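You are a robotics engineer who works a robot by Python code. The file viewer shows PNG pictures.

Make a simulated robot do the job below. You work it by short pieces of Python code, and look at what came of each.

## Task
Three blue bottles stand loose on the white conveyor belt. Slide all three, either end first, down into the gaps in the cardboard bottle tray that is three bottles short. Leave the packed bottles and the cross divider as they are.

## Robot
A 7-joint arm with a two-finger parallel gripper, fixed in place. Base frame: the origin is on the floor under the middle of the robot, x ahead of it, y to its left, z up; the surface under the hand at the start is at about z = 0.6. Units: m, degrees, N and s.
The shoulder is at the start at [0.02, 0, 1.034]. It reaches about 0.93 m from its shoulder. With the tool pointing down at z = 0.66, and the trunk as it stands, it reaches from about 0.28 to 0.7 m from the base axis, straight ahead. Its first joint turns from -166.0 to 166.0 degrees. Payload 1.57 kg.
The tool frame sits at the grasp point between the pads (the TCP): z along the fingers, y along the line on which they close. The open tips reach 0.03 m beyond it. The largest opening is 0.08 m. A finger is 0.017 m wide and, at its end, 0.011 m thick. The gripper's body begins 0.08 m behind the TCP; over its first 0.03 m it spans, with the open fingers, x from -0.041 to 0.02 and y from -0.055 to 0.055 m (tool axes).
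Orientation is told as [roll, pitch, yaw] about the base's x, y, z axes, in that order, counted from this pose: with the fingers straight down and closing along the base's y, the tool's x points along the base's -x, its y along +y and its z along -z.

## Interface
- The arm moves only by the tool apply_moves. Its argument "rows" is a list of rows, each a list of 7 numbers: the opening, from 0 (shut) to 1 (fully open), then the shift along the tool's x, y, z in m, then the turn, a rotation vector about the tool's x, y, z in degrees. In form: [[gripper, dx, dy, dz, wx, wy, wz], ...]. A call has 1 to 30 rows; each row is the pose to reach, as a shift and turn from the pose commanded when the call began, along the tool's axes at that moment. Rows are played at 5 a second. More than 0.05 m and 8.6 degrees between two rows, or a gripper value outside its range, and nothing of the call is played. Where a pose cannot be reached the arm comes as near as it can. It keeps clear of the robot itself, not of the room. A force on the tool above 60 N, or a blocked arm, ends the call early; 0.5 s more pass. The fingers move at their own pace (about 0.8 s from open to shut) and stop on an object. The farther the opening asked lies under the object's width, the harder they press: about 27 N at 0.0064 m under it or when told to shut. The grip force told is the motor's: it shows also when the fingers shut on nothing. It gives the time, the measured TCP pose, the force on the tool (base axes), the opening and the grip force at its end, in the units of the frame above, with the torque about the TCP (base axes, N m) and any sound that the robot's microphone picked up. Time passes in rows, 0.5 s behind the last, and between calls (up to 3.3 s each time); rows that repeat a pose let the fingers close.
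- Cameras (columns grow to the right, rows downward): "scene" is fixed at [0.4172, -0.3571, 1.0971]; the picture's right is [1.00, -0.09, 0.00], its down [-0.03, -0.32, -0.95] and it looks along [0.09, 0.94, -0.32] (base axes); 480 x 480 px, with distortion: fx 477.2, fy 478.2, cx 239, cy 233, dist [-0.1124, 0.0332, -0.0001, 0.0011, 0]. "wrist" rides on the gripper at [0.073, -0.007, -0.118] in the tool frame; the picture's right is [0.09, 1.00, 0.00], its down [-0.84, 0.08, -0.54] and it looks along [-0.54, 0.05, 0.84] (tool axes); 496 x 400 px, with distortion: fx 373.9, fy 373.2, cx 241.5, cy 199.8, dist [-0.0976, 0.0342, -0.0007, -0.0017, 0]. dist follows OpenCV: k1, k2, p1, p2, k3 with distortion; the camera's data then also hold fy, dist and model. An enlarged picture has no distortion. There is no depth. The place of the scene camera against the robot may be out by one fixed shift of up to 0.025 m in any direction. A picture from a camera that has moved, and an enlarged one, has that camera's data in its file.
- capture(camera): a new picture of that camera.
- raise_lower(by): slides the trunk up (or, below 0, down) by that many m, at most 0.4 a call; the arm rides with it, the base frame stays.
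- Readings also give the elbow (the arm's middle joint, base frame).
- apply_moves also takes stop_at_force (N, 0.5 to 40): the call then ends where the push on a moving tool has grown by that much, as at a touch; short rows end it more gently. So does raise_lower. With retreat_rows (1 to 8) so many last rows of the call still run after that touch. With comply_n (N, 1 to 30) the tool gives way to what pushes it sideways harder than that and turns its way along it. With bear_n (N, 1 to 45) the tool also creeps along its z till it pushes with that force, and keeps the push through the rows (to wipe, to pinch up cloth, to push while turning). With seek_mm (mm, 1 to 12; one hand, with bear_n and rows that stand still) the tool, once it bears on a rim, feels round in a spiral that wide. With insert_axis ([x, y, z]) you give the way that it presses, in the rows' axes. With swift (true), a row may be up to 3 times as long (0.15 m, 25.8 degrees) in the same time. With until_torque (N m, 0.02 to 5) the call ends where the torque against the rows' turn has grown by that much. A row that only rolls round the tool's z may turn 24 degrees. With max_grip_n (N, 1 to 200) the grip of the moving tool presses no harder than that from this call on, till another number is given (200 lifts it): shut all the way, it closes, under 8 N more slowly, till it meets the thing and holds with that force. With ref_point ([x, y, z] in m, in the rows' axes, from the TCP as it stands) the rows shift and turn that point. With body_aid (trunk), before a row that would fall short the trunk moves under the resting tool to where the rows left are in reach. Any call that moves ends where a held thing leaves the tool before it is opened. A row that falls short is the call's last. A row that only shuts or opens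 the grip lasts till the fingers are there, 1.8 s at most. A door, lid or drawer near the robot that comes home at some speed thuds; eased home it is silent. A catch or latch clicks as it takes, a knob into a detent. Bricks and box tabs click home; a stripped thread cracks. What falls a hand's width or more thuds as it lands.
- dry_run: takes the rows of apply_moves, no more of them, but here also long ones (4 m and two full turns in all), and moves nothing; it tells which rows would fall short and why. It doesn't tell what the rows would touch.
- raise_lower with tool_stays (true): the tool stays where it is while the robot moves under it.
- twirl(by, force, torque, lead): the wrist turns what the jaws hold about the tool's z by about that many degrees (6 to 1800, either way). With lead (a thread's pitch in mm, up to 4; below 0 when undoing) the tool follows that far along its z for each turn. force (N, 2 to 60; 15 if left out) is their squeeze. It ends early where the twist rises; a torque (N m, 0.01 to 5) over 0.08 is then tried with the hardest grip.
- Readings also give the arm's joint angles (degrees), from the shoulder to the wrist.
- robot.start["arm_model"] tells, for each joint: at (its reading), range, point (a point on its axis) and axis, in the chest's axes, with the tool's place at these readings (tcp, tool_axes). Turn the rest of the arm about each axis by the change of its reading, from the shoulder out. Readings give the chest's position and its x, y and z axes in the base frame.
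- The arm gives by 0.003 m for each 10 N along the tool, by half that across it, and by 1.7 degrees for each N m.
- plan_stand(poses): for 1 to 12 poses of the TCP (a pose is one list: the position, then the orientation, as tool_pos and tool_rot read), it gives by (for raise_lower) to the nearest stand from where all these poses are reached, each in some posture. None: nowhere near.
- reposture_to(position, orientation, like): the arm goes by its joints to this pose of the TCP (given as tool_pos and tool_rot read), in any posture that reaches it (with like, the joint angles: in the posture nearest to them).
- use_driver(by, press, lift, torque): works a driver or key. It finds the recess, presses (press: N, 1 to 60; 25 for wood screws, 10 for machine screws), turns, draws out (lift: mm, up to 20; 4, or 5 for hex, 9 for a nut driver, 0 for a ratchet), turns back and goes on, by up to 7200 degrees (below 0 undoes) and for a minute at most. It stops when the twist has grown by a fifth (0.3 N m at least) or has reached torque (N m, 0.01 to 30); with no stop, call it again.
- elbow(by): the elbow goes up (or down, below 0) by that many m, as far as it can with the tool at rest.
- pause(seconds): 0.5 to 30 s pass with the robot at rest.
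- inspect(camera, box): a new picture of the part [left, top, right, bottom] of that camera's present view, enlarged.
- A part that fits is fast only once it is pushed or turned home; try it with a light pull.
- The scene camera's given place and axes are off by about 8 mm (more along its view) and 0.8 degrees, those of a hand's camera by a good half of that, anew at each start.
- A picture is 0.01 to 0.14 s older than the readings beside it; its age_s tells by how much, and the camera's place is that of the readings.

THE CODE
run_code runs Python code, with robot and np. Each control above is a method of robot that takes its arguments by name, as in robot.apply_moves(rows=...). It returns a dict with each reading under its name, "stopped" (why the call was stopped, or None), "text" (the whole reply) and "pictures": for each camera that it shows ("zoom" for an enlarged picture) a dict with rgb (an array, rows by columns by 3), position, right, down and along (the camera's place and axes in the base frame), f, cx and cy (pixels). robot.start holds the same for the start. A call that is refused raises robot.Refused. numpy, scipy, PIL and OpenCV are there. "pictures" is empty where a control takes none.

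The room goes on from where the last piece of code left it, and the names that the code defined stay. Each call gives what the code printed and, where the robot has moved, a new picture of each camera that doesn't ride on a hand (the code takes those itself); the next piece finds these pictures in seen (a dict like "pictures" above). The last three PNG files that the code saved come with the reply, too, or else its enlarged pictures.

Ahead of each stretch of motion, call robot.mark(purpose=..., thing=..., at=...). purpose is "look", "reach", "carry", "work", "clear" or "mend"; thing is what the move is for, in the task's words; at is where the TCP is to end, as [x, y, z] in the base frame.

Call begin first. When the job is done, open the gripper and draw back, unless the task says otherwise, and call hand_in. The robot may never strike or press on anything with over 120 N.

Request:
begin()

```text
The code runs in /workdir/runs/start0.
t: 0.0
tool_pos: [0.2069, 0.411, 0.9947]
tool_rot: [0.1, 0.0, -0.1]
force: [0.4, 0.7, -0.4]
torque: [0.03, 0.0, 0.03]
width: 0.0799
grasp_force: 0.0
joint angles: [-51.2, 18.5, 17.4, 103.3, -6.4, 59.1, 71.0]
elbow: [0.1017, 0.1191, 1.3623]
trunk travel left (down, up): [-0.214, 0.266]
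chest position: [0.0003, 0.0004, 1.0352]
chest axes: [[1.0, 0.0002, 0.0], [-0.0002, 1.0, 0.0], [0.0, 0.0, 1.0]]
at 0 s; pictures: scene
```

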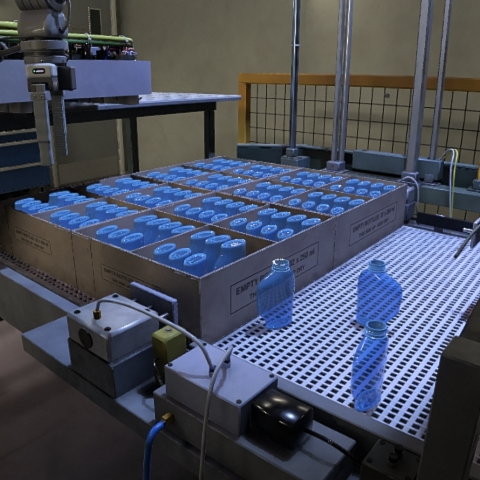

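```python
from PIL import Image
import cv2, json
print({k:(v if k not in('pictures','text') else None) for k,v in robot.start.items()})
def save(p,name,scale=1):
    im=Image.fromarray(np.asarray(p['rgb']).astype(np.uint8))
    if scale!=1: im=im.resize((int(im.width*scale),int(im.height*scale)),Image.LANCZOS)
    im.save(name)
def info(p): return {k:v for k,v in p.items() if k!='rgb'}
r=robot.capture(camera='scene'); S0=r['pictures']['scene']; print(info(S0)); save(S0,'s0.png',2)
r=robot.capture(camera='wrist'); W0=r['pictures']['wrist']; print(info(W0)); save(W0,'w0.png',2)
r=robot.inspect(camera='scene',box=[0,130,260,390]); Z0=r['pictures']['zoom']; print(info(Z0),Z0['rgb'].shape); save(Z0,'z0.png')
```

```text
{'stopped': None, 'text': None, 't': 0.0, 'tool_pos': [0.2069, 0.411, 0.9947], 'tool_rot': [0.1, 0.0, -0.1], 'force': [0.4, 0.7, -0.4], 'torque': [0.03, 0.0, 0.03], 'width': 0.0799, 'grasp_force': 0.0, 'joint angles': [-51.2, 18.5, 17.4, 103.3, -6.4, 59.1, 71.0], 'elbow': [0.1017, 0.1191, 1.3623], 'trunk travel left (down, up)': [-0.214, 0.266], 'chest position': [0.0003, 0.0004, 1.0352], 'chest axes': [[1.0, 0.0002, 0.0], [-0.0002, 1.0, 0.0], [0.0, 0.0, 1.0]], 'pictures': None, 'arm_model': {'at': [-51.19, 18.55, 17.42, 103.3, -6.37, 59.1, 71.02], 'range': [[-164.0, 164.0], [-84.0, 118.0], [-147.0, 147.0], [2.0, 147.0], [-164.0, 164.0], [-115.0, 115.0], [-172.0, 172.0]], 'point': [[0.02, 0.0, -0.14], [0.02, 0.0, 0.0], [0.0415, 0.0268, 0.1024], [0.1032, 0.1198, 0.3309], [0.1428, 0.2233, 0.3042], [0.2073, 0.411, 0.1855], [0.2073, 0.411, 0.1155]], 'axis': [[0.0, 0.0, -1.0], [-0.7792, 0.6268, 0.0], [0.1994, 0.2479, 0.9481], [-0.9214, 0.3768, 0.0952], [0.2789, 0.8116, -0.5134], [-0.9457, 0.325, 0.0], [0.0001, 0.0002, -1.0]], 'slides': [False, False, False, False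, False, False, False], 'tcp': [0.2073, 0.411, -0.0395], 'tool_axes': [[-1.0, -0.0002, -0.0001], [-0.0002, 1.0, 0.0002], [0.0001, 0.0002, -1.0]]}}
{'position': array([ 0.4172, -0.3571,  1.0971]), 'right': array([ 0.9958, -0.0919,  0.    ]), 'down': array([-0.0296, -0.3207, -0.9467]), 'along': array([ 0.087 ,  0.9427, -0.3221]), 'f': 477.2, 'cx': 239.0, 'cy': 233.0, 'fy': 478.2, 'dist': array([-1.124e-01,  3.320e-02, -1.000e-04,  1.100e-03,  0.000e+00]), 'model': 'radial', 'age_s': 0.049}
{'position': array([0.1343, 0.4043, 1.1128]), 'right': array([-9.240e-02,  9.957e-01,  7.000e-04]), 'down': array([0.8363, 0.0772, 0.5427]), 'along': array([ 0.5403,  0.0507, -0.8399]), 'f': 373.9, 'cx': 241.5, 'cy': 199.8, 'fy': 373.2, 'dist': array([-0.0976,  0.0342, -0.0007, -0.0017,  0.    ]), 'model': 'radial', 'age_s': 0.047}
{'position': array([ 0.4172, -0.3571,  1.0971]), 'right': array([ 0.9958, -0.0919,  0.    ]), 'down': array([-0.0296, -0.3207, -0.9467]), 'along': array([ 0.087 ,  0.9427, -0.3221]), 'f': 847.1, 'cx': 442.2, 'cy': 189.4, 'age_s': 0.049} (480, 480, 3)
at 0 s; pictures: s0.png, w0.png, z0.png
```

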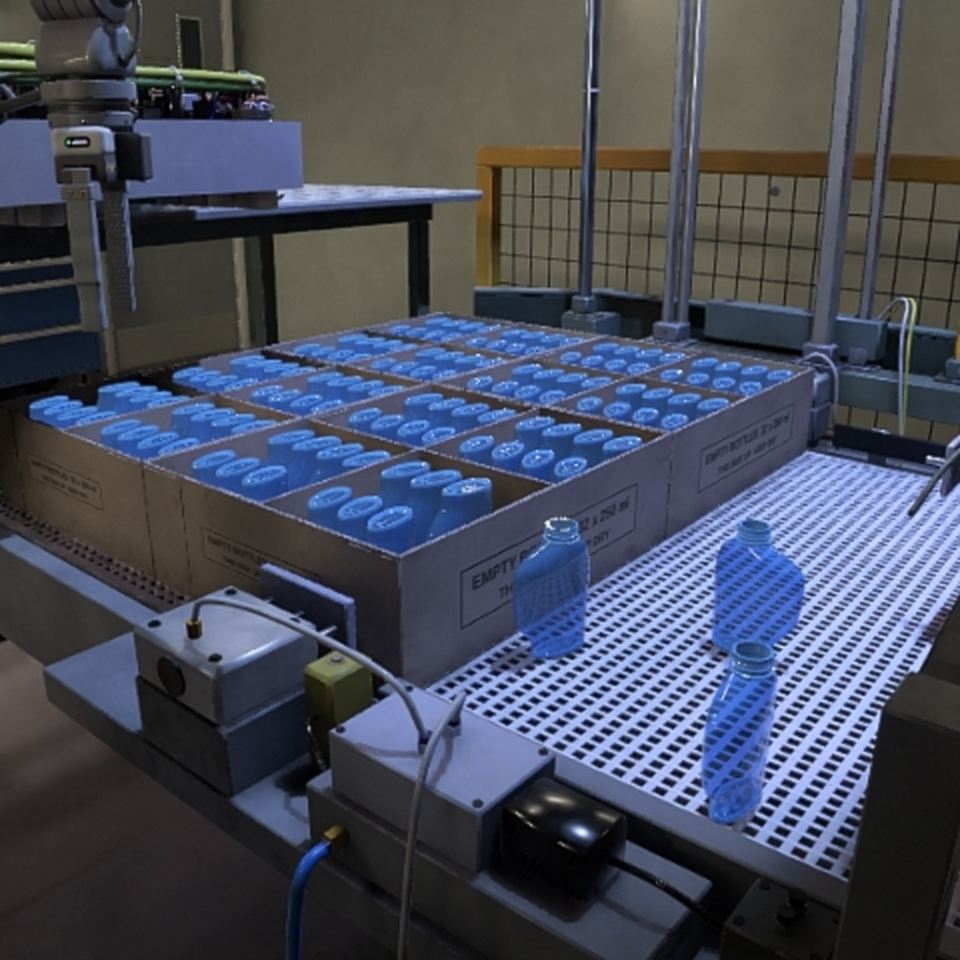

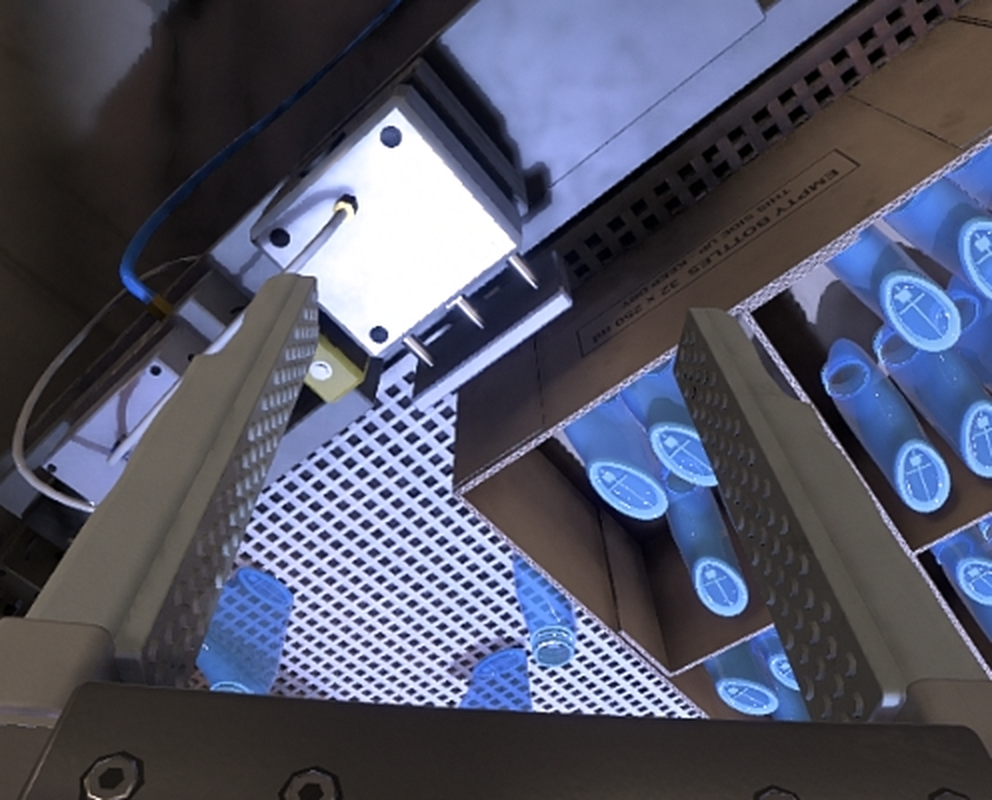

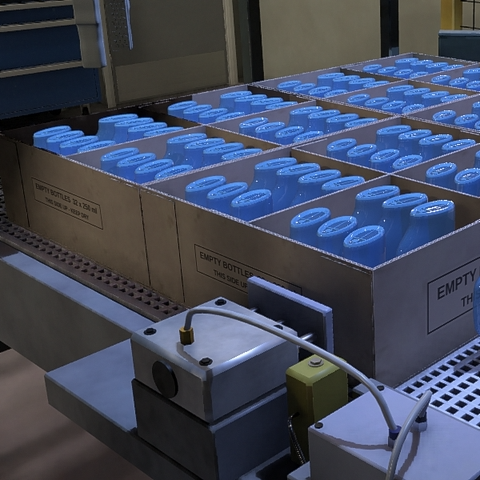

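```python
def zoom(cam,box,name,scale=2):
    r=robot.inspect(camera=cam,box=box); p=r['pictures']['zoom']; save(p,name,scale); return p
Z1=zoom('scene',[135,195,295,355],'z1.png')
Z2=zoom('scene',[60,165,220,325],'z2.png')
Z3=zoom('scene',[240,240,420,420],'z3.png')
```

```text
at 0 s; pictures: z1.png, z2.png, z3.png
```

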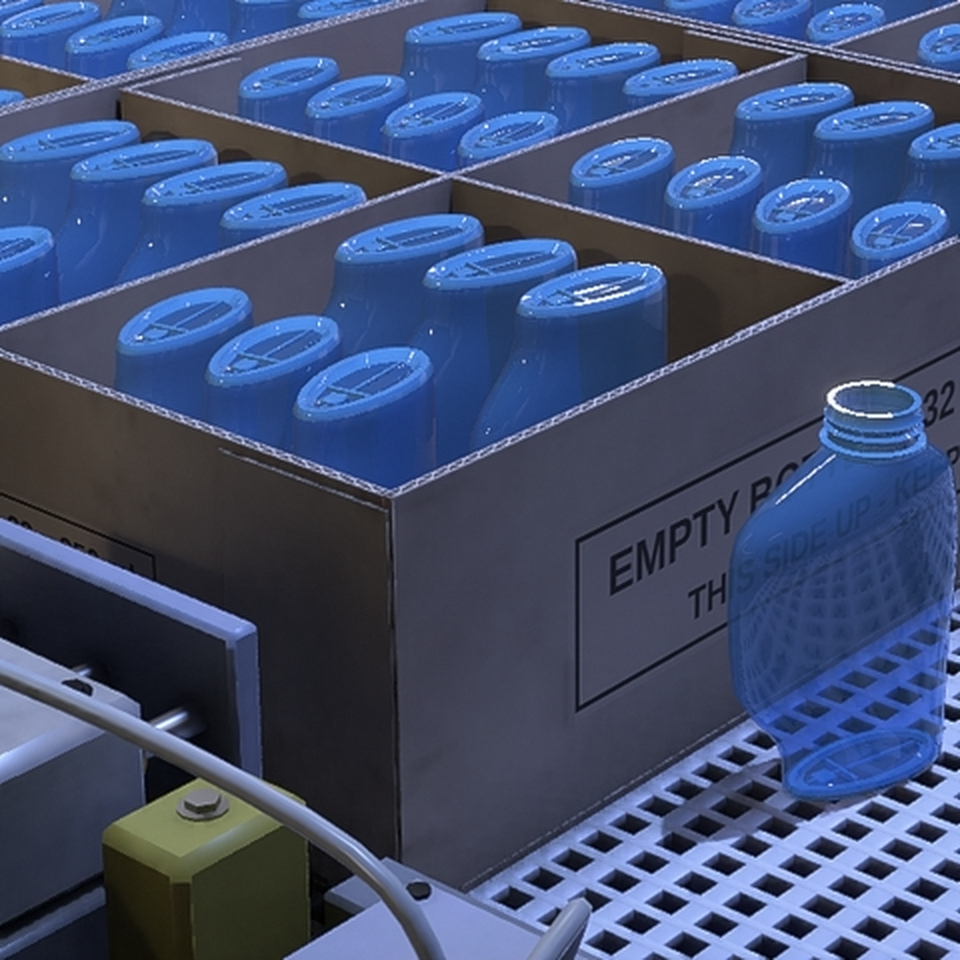

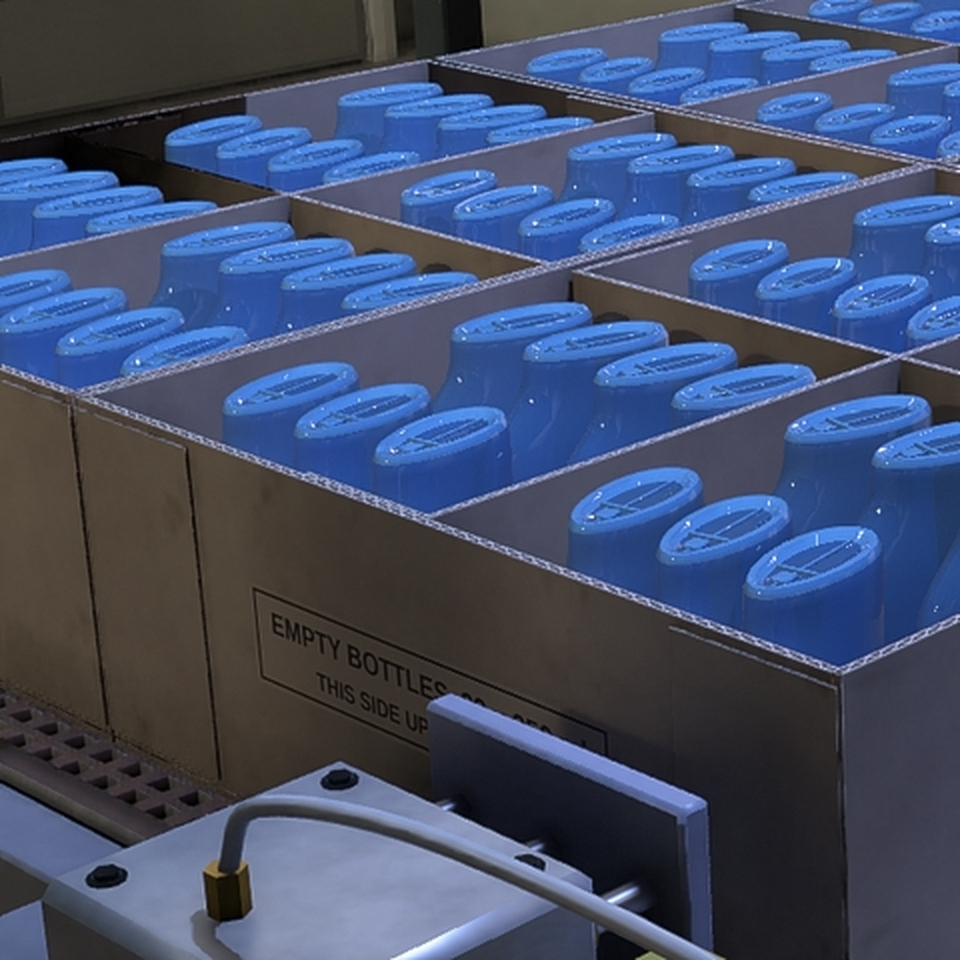

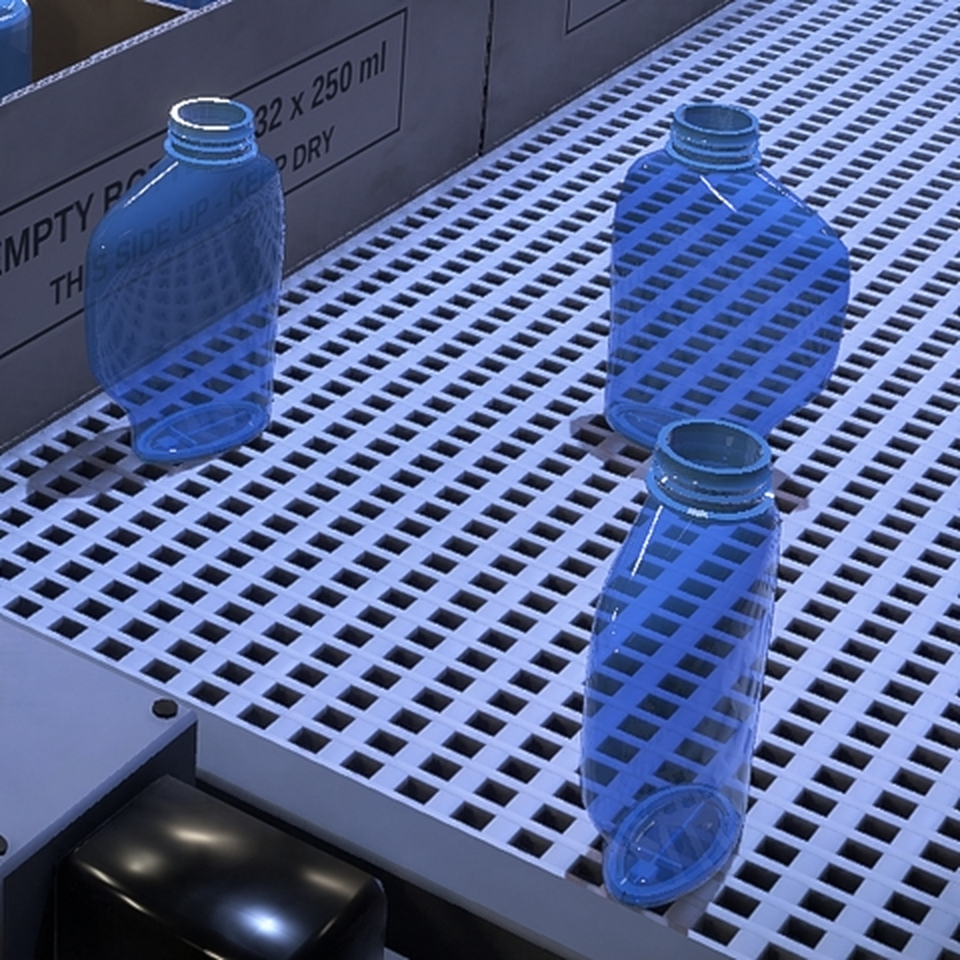

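```python
WZ1=zoom('wrist',[215,170,415,370],'wz1.png')
WZ2=zoom('wrist',[336,70,496,290],'wz2.png')
WZ3=zoom('wrist',[80,250,310,380],'wz3.png')
for p in (WZ1,WZ2,WZ3): print(info(p),p['rgb'].shape)
```

```text
{'position': array([0.1343, 0.4043, 1.1128]), 'right': array([-9.240e-02,  9.957e-01,  7.000e-04]), 'down': array([0.8363, 0.0772, 0.5427]), 'along': array([ 0.5403,  0.0507, -0.8399]), 'f': 707.9, 'cx': 102.0, 'cy': 57.7, 'age_s': 0.047} (394, 496, 3)
{'position': array([0.1343, 0.4043, 1.1128]), 'right': array([-9.240e-02,  9.957e-01,  7.000e-04]), 'down': array([0.8363, 0.0772, 0.5427]), 'along': array([ 0.5403,  0.0507, -0.8399]), 'f': 635.7, 'cx': 29.5, 'cy': 232.6, 'age_s': 0.047} (394, 496, 3)
{'position': array([0.1343, 0.4043, 1.1128]), 'right': array([-9.240e-02,  9.957e-01,  7.000e-04]), 'down': array([0.8363, 0.0772, 0.5427]), 'along': array([ 0.5403,  0.0507, -0.8399]), 'f': 779.9, 'cx': 348.8, 'cy': -51.1, 'age_s': 0.047} (394, 496, 3)
at 0 s; pictures: wz1.png, wz2.png, wz3.png
```

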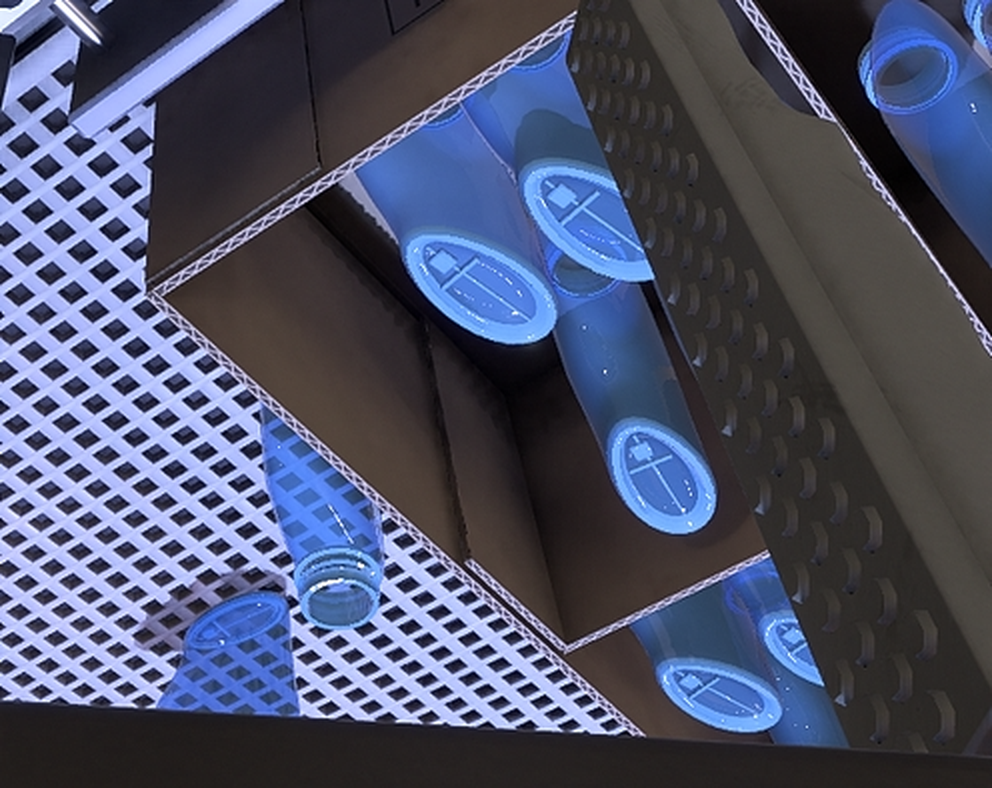

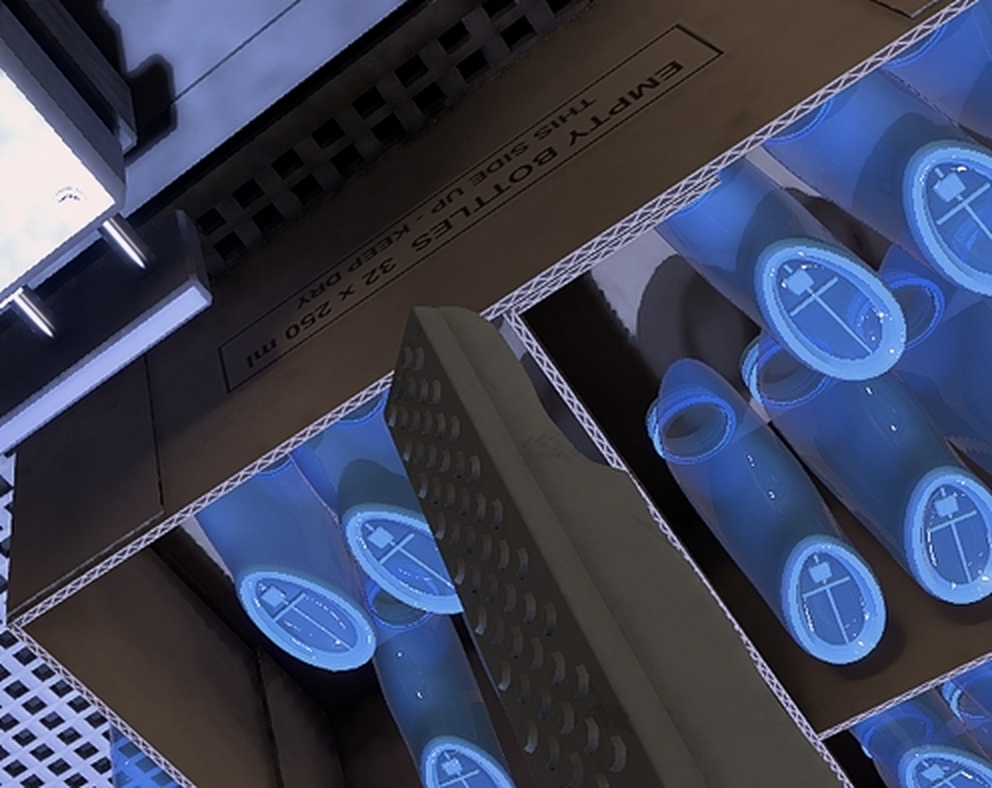

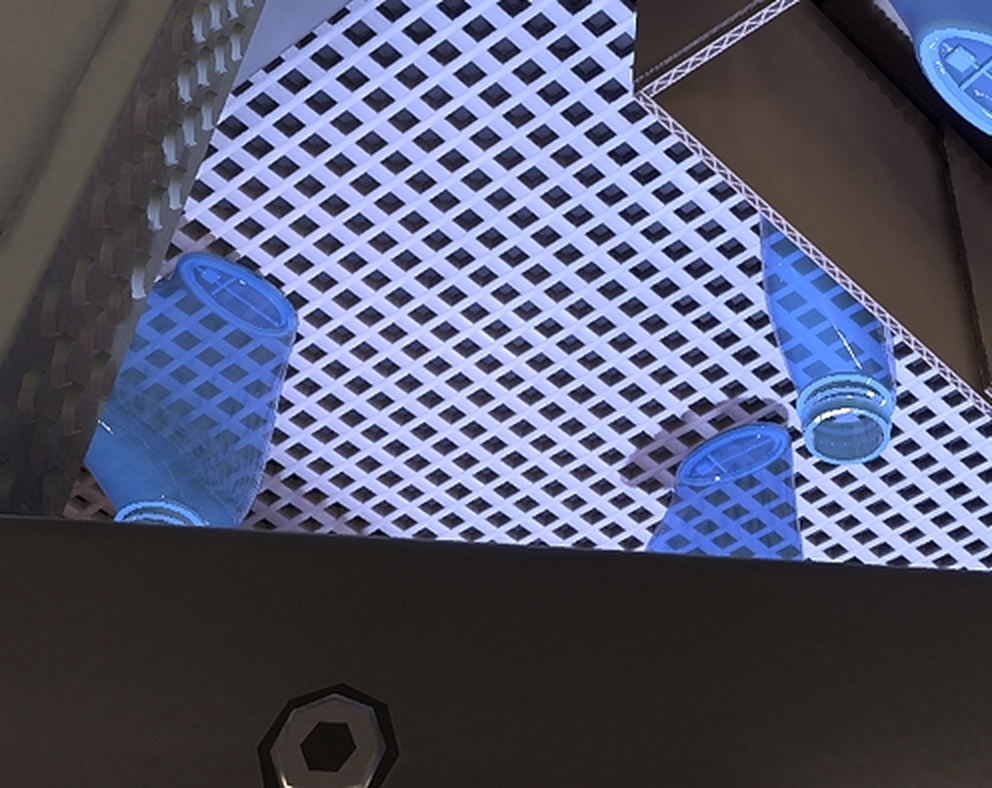

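```python
def Rcam(p):
    R=np.stack([p['right'],p['down'],p['along']],1).astype(float)
    U,_,Vt=np.linalg.svd(R); return U@Vt
def Kof(p): return np.array([[p['f'],0,p['cx']],[0,p.get('fy',p['f']),p['cy']],[0,0,1.]])
def ray(p,u,v,s=1):
    u=(u+0.5)/s-0.5; v=(v+0.5)/s-0.5
    d=np.asarray(p.get('dist',np.zeros(5)),float)
    xy=cv2.undistortPoints(np.array([[[u,v]]],float),Kof(p),d)[0,0]
    w=Rcam(p)@np.array([xy[0],xy[1],1]); return np.array(p['position'],float),w/np.linalg.norm(w)
def proj(p,X,s=1):
    X=np.atleast_2d(np.array(X,float)); c=(X-p['position'])@Rcam(p)
    d=np.asarray(p.get('dist',np.zeros(5)),float)
    uv=cv2.projectPoints(c,np.zeros(3),np.zeros(3),Kof(p),d)[0][:,0]
    return (uv+0.5)*s-0.5
def tri(*rays):
    A=np.zeros((3,3));b=np.zeros(3)
    for o,d in rays:
        M=np.eye(3)-np.outer(d,d);A+=M;b+=M@o
    X=np.linalg.solve(A,b)
    return X,[float(np.linalg.norm(np.cross(X-o,d))) for o,d in rays]
def onz(r,z): o,d=r; return o+d*(z-o[2])/d[2]
np.set_printoptions(precision=4,suppress=True,linewidth=150)
P={'corner':(ray(Z1,391,495,2),ray(WZ1,152,293,2)),
'divR':(ray(Z1,848,283,2),ray(WZ1,567,652,2)),
'divF':(ray(Z2,437,515,2),ray(WZ2,508,310,2)),
'cross':(ray(Z1,450,175,2),ray(WZ2,822,738,2)),
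'mouthA':(ray(Z3,210,113,2),ray(WZ1,339,605,2)),
'pk1':(ray(Z1,365,383,2),ray(WZ1,480,286,2)),
'pk2':(ray(Z1,591,288,2),ray(WZ1,662,476,2)),
'pk3':(ray(Z2,440,436,2),ray(WZ2,830,308,2)),
'pk4':(ray(Z2,743,387,2),ray(WZ2,834,600,2)),
'baseC':(ray(Z3,675,843,2),ray(WZ3,236,295,2)),
'baseB':(ray(Z3,668,430,2),ray(WZ3,733,455,2)),
}
for k,v in P.items(): print(k,*tri(*v))
```

```text
corner [0.4237 0.413  0.7578] [0.006930466454580435, 0.006930466454580386]
divR [0.5883 0.5869 0.7579] [0.007615774727862929, 0.007615774727862756]
divF [0.2876 0.5555 0.7569] [0.005697696886369766, 0.005697696886369507]
cross [0.4506 0.7235 0.7583] [0.007030784646072074, 0.007030784646072161]
mouthA [0.5813 0.4974 0.749 ] [0.006712482695423128, 0.00671248269542297]
pk1 [0.4163 0.5193 0.7513] [0.007025046342798812, 0.00702504634279879]
pk2 [0.4969 0.6016 0.7523] [0.006400900515091768, 0.0064009005150917]
pk3 [0.2778 0.6551 0.7526] [0.007635302283967054, 0.007635302283967053]
pk4 [0.389  0.7041 0.7532] [0.007241057857397579, 0.007241057857397618]
baseC [0.6833 0.2432 0.6102] [0.00669680274645262, 0.0066968027464526575]
baseB [0.7654 0.479  0.6157] [0.007871264824265438, 0.007871264824265383]
at 0 s; pictures: none, as the robot has not moved
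```

```python
ZG=zoom('scene',[0,100,100,200],'zg.png')
ZG2=zoom('scene',[0,0,200,200],'zg2.png')
ZR=zoom('scene',[280,160,480,480],'zr.png')
T0=np.array([0.2069,0.411,0.9947])
for y in (-0.051,-0.04,0.04,0.051):
    print(y,proj(ZG,[T0+[-0.0085,y,-0.03],T0+[0.0085,y,-0.03]],2).round(1).tolist(), proj(W0,[T0+[-0.0085,y,-0.03],T0+[0.0085,y,-0.03]],2).round(1).tolist())
print(proj(ZG2,W0['position'],2))
```

```text
-0.051 [[487.9, 645.6], [594.2, 643.9]] [[247.0, 258.0], [252.4, 328.9]]
-0.04 [[507.1, 633.2], [611.7, 631.5]] [[298.6, 262.0], [301.4, 332.7]]
0.04 [[631.0, 552.8], [725.4, 551.4]] [[669.3, 293.9], [653.0, 361.2]]
0.051 [[646.2, 543.0], [739.4, 541.6]] [[717.9, 298.5], [699.2, 365.1]]
[[ 39.1289 324.1372]]
at 0 s; pictures: zg.png, zg2.png, zr.png
```

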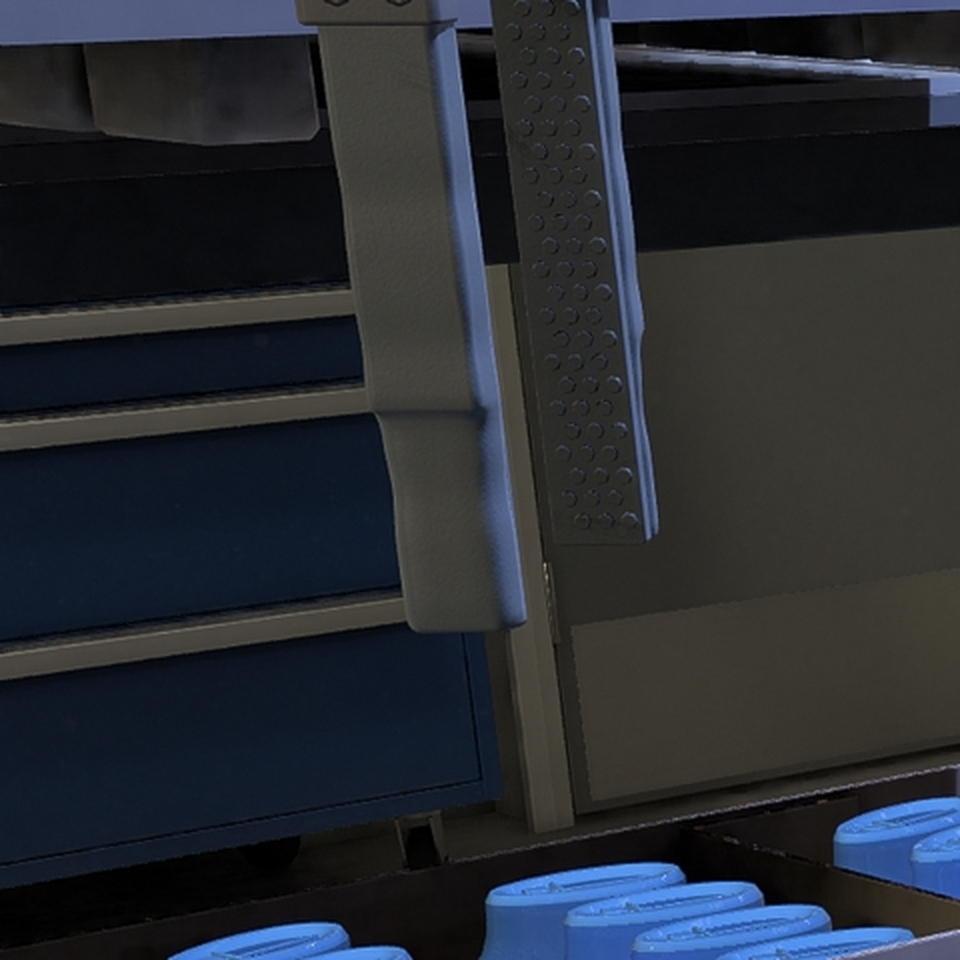

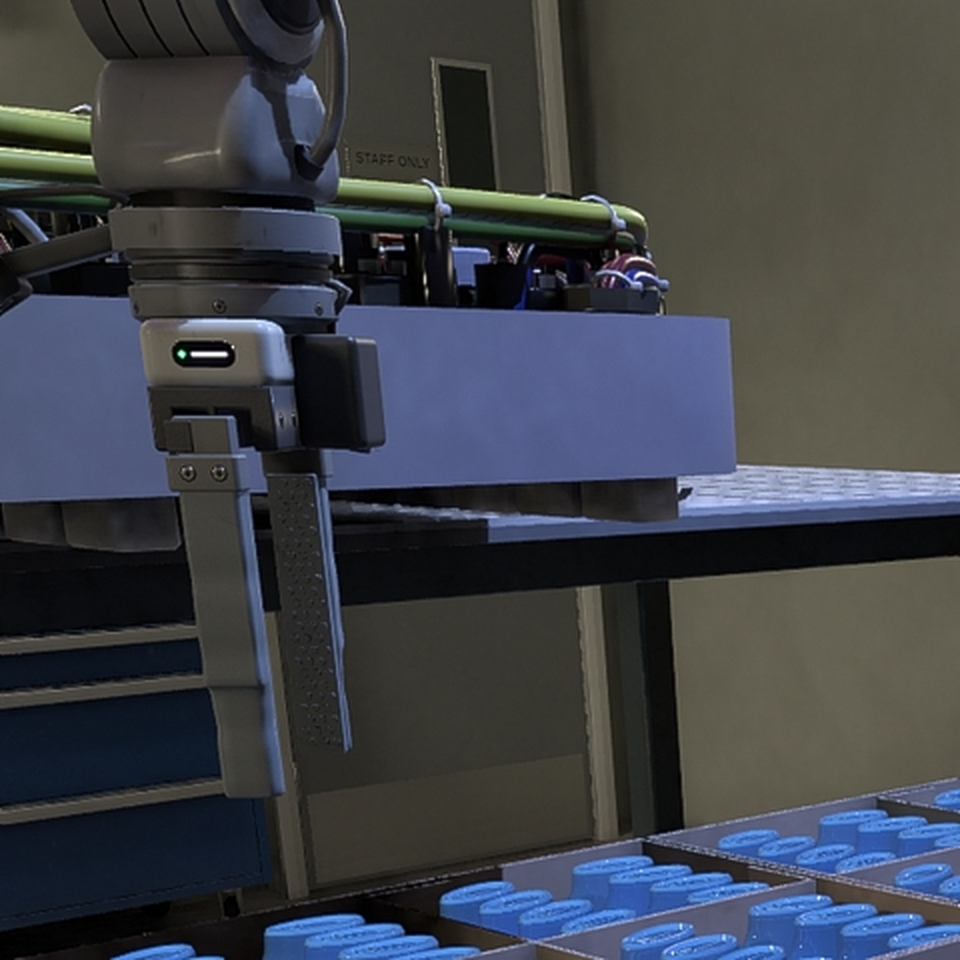

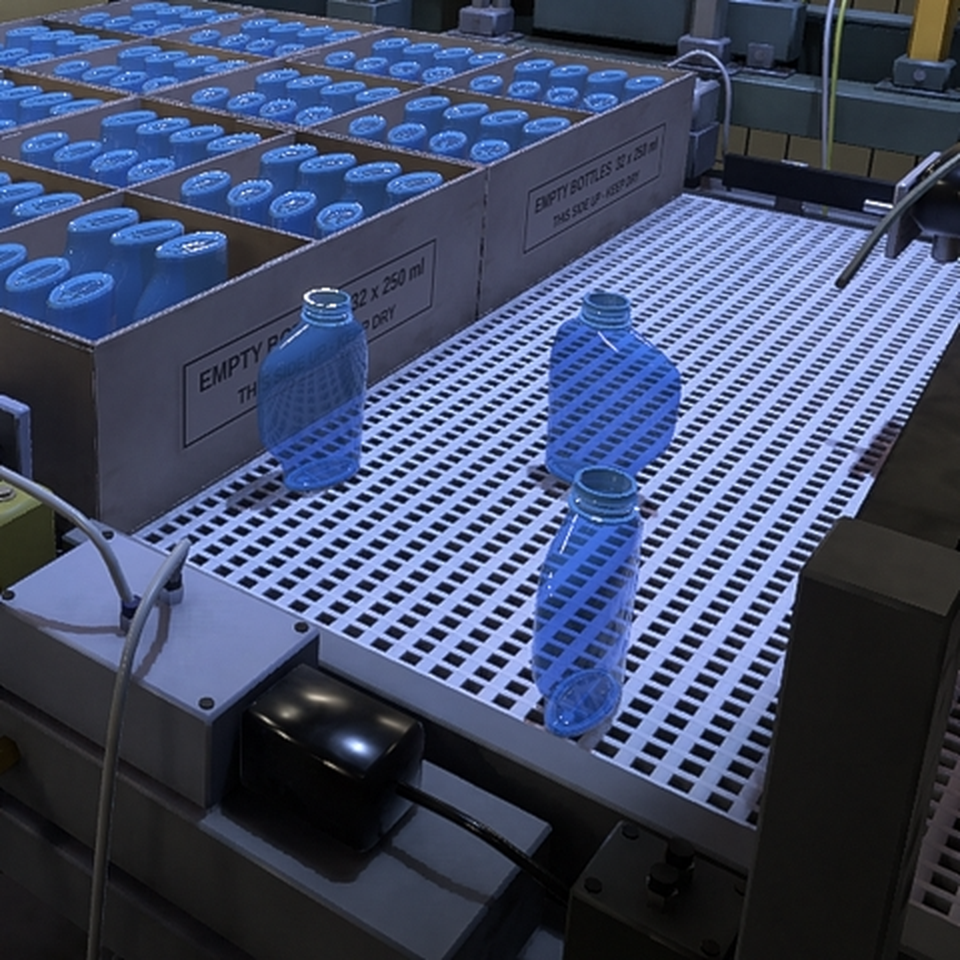

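```python
WF1=zoom('wrist',[100,115,200,195],'wf1.png')
WF2=zoom('wrist',[310,135,410,215],'wf2.png')
for y in (-0.051,-0.04):
    print(y,proj(WF1,[T0+[-0.0085,y,-0.03],T0+[0.0085,y,-0.03]],2).round(1).tolist())
for y in (0.051,0.04):
    print(y,proj(WF2,[T0+[-0.0085,y,-0.03],T0+[0.0085,y,-0.03]],2).round(1).tolist())
ZB=zoom('scene',[338,250,422,334],'zb.png')
```

```text
-0.051 [[236.0, 139.2], [265.8, 487.5]]
-0.04 [[491.9, 161.2], [507.4, 507.2]]
0.051 [[477.7, 144.9], [384.0, 468.0]]
0.04 [[239.2, 124.4], [158.1, 449.7]]
at 0 s; pictures: wf1.png, wf2.png, zb.png
```

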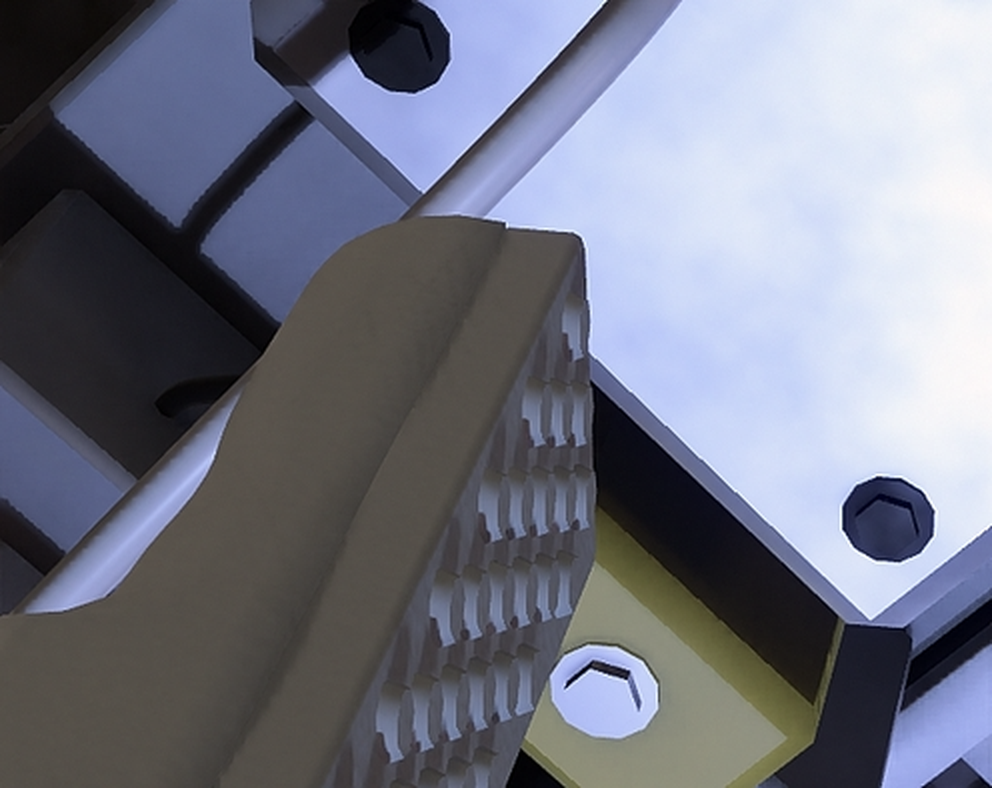

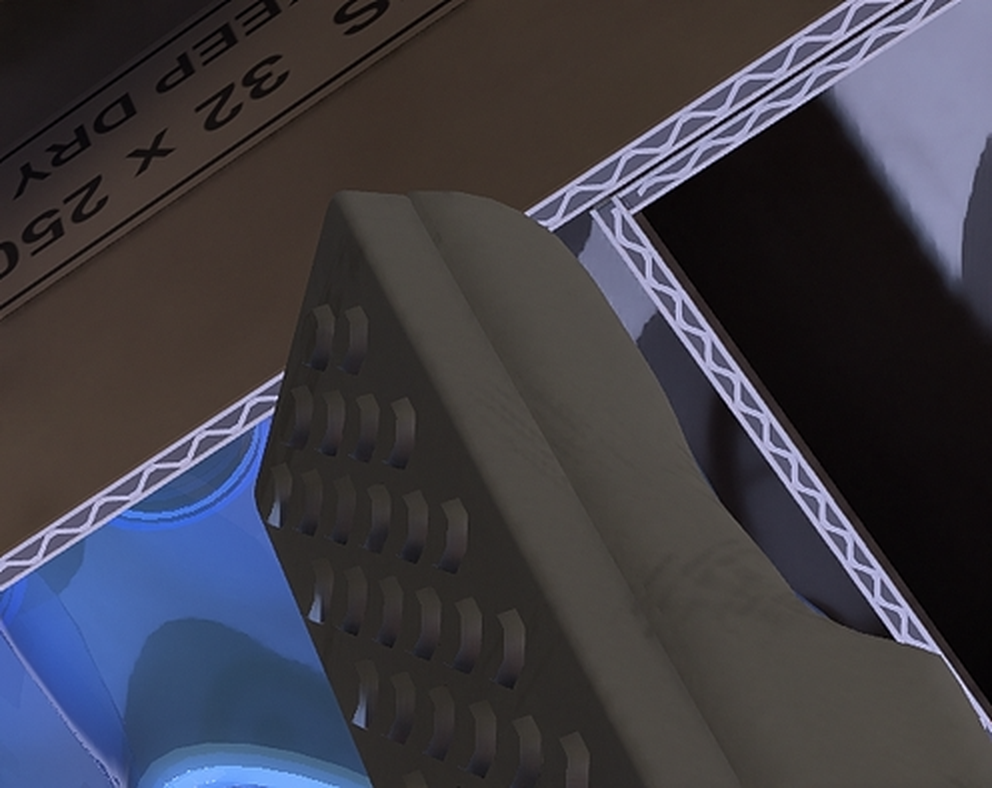

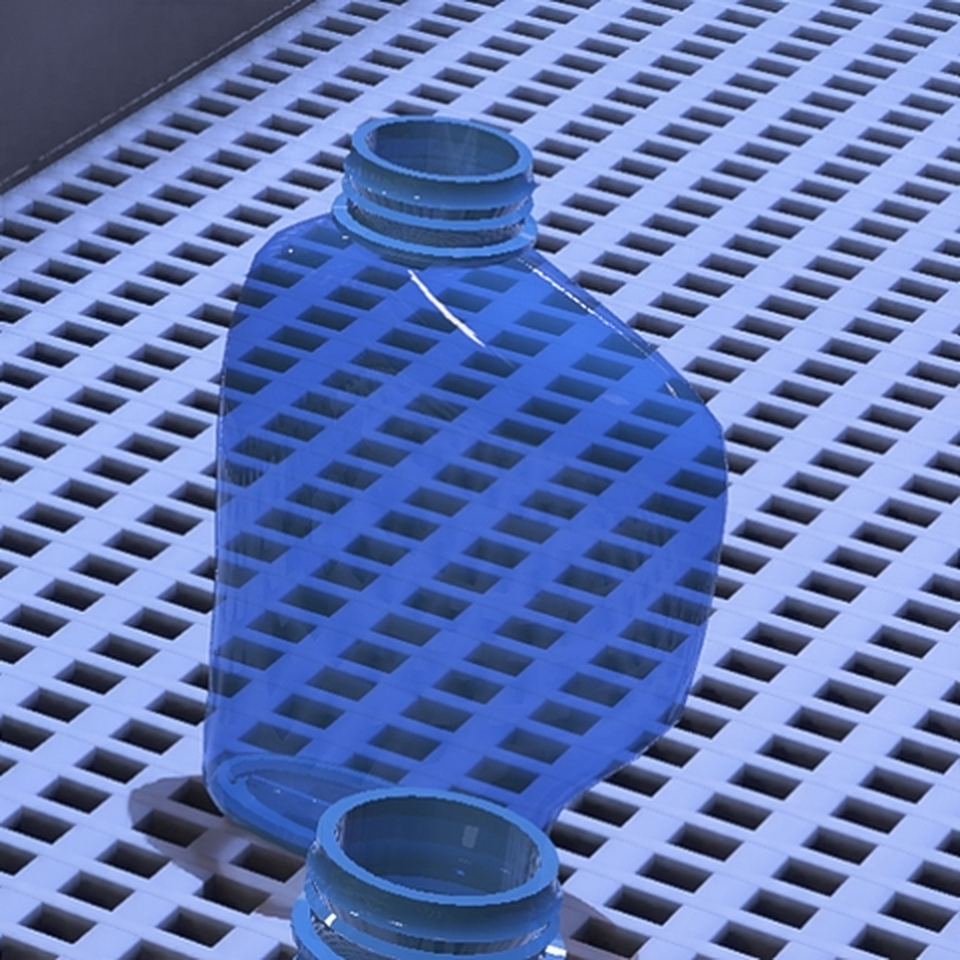

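```python
WA=zoom('wrist',[110,30,310,210],'wa.png')
WB=zoom('wrist',[0,130,160,270],'wb.png')
ZA=zoom('scene',[60,270,290,430],'za.png')
```

```text
at 0 s; pictures: wa.png, wb.png, za.png
```

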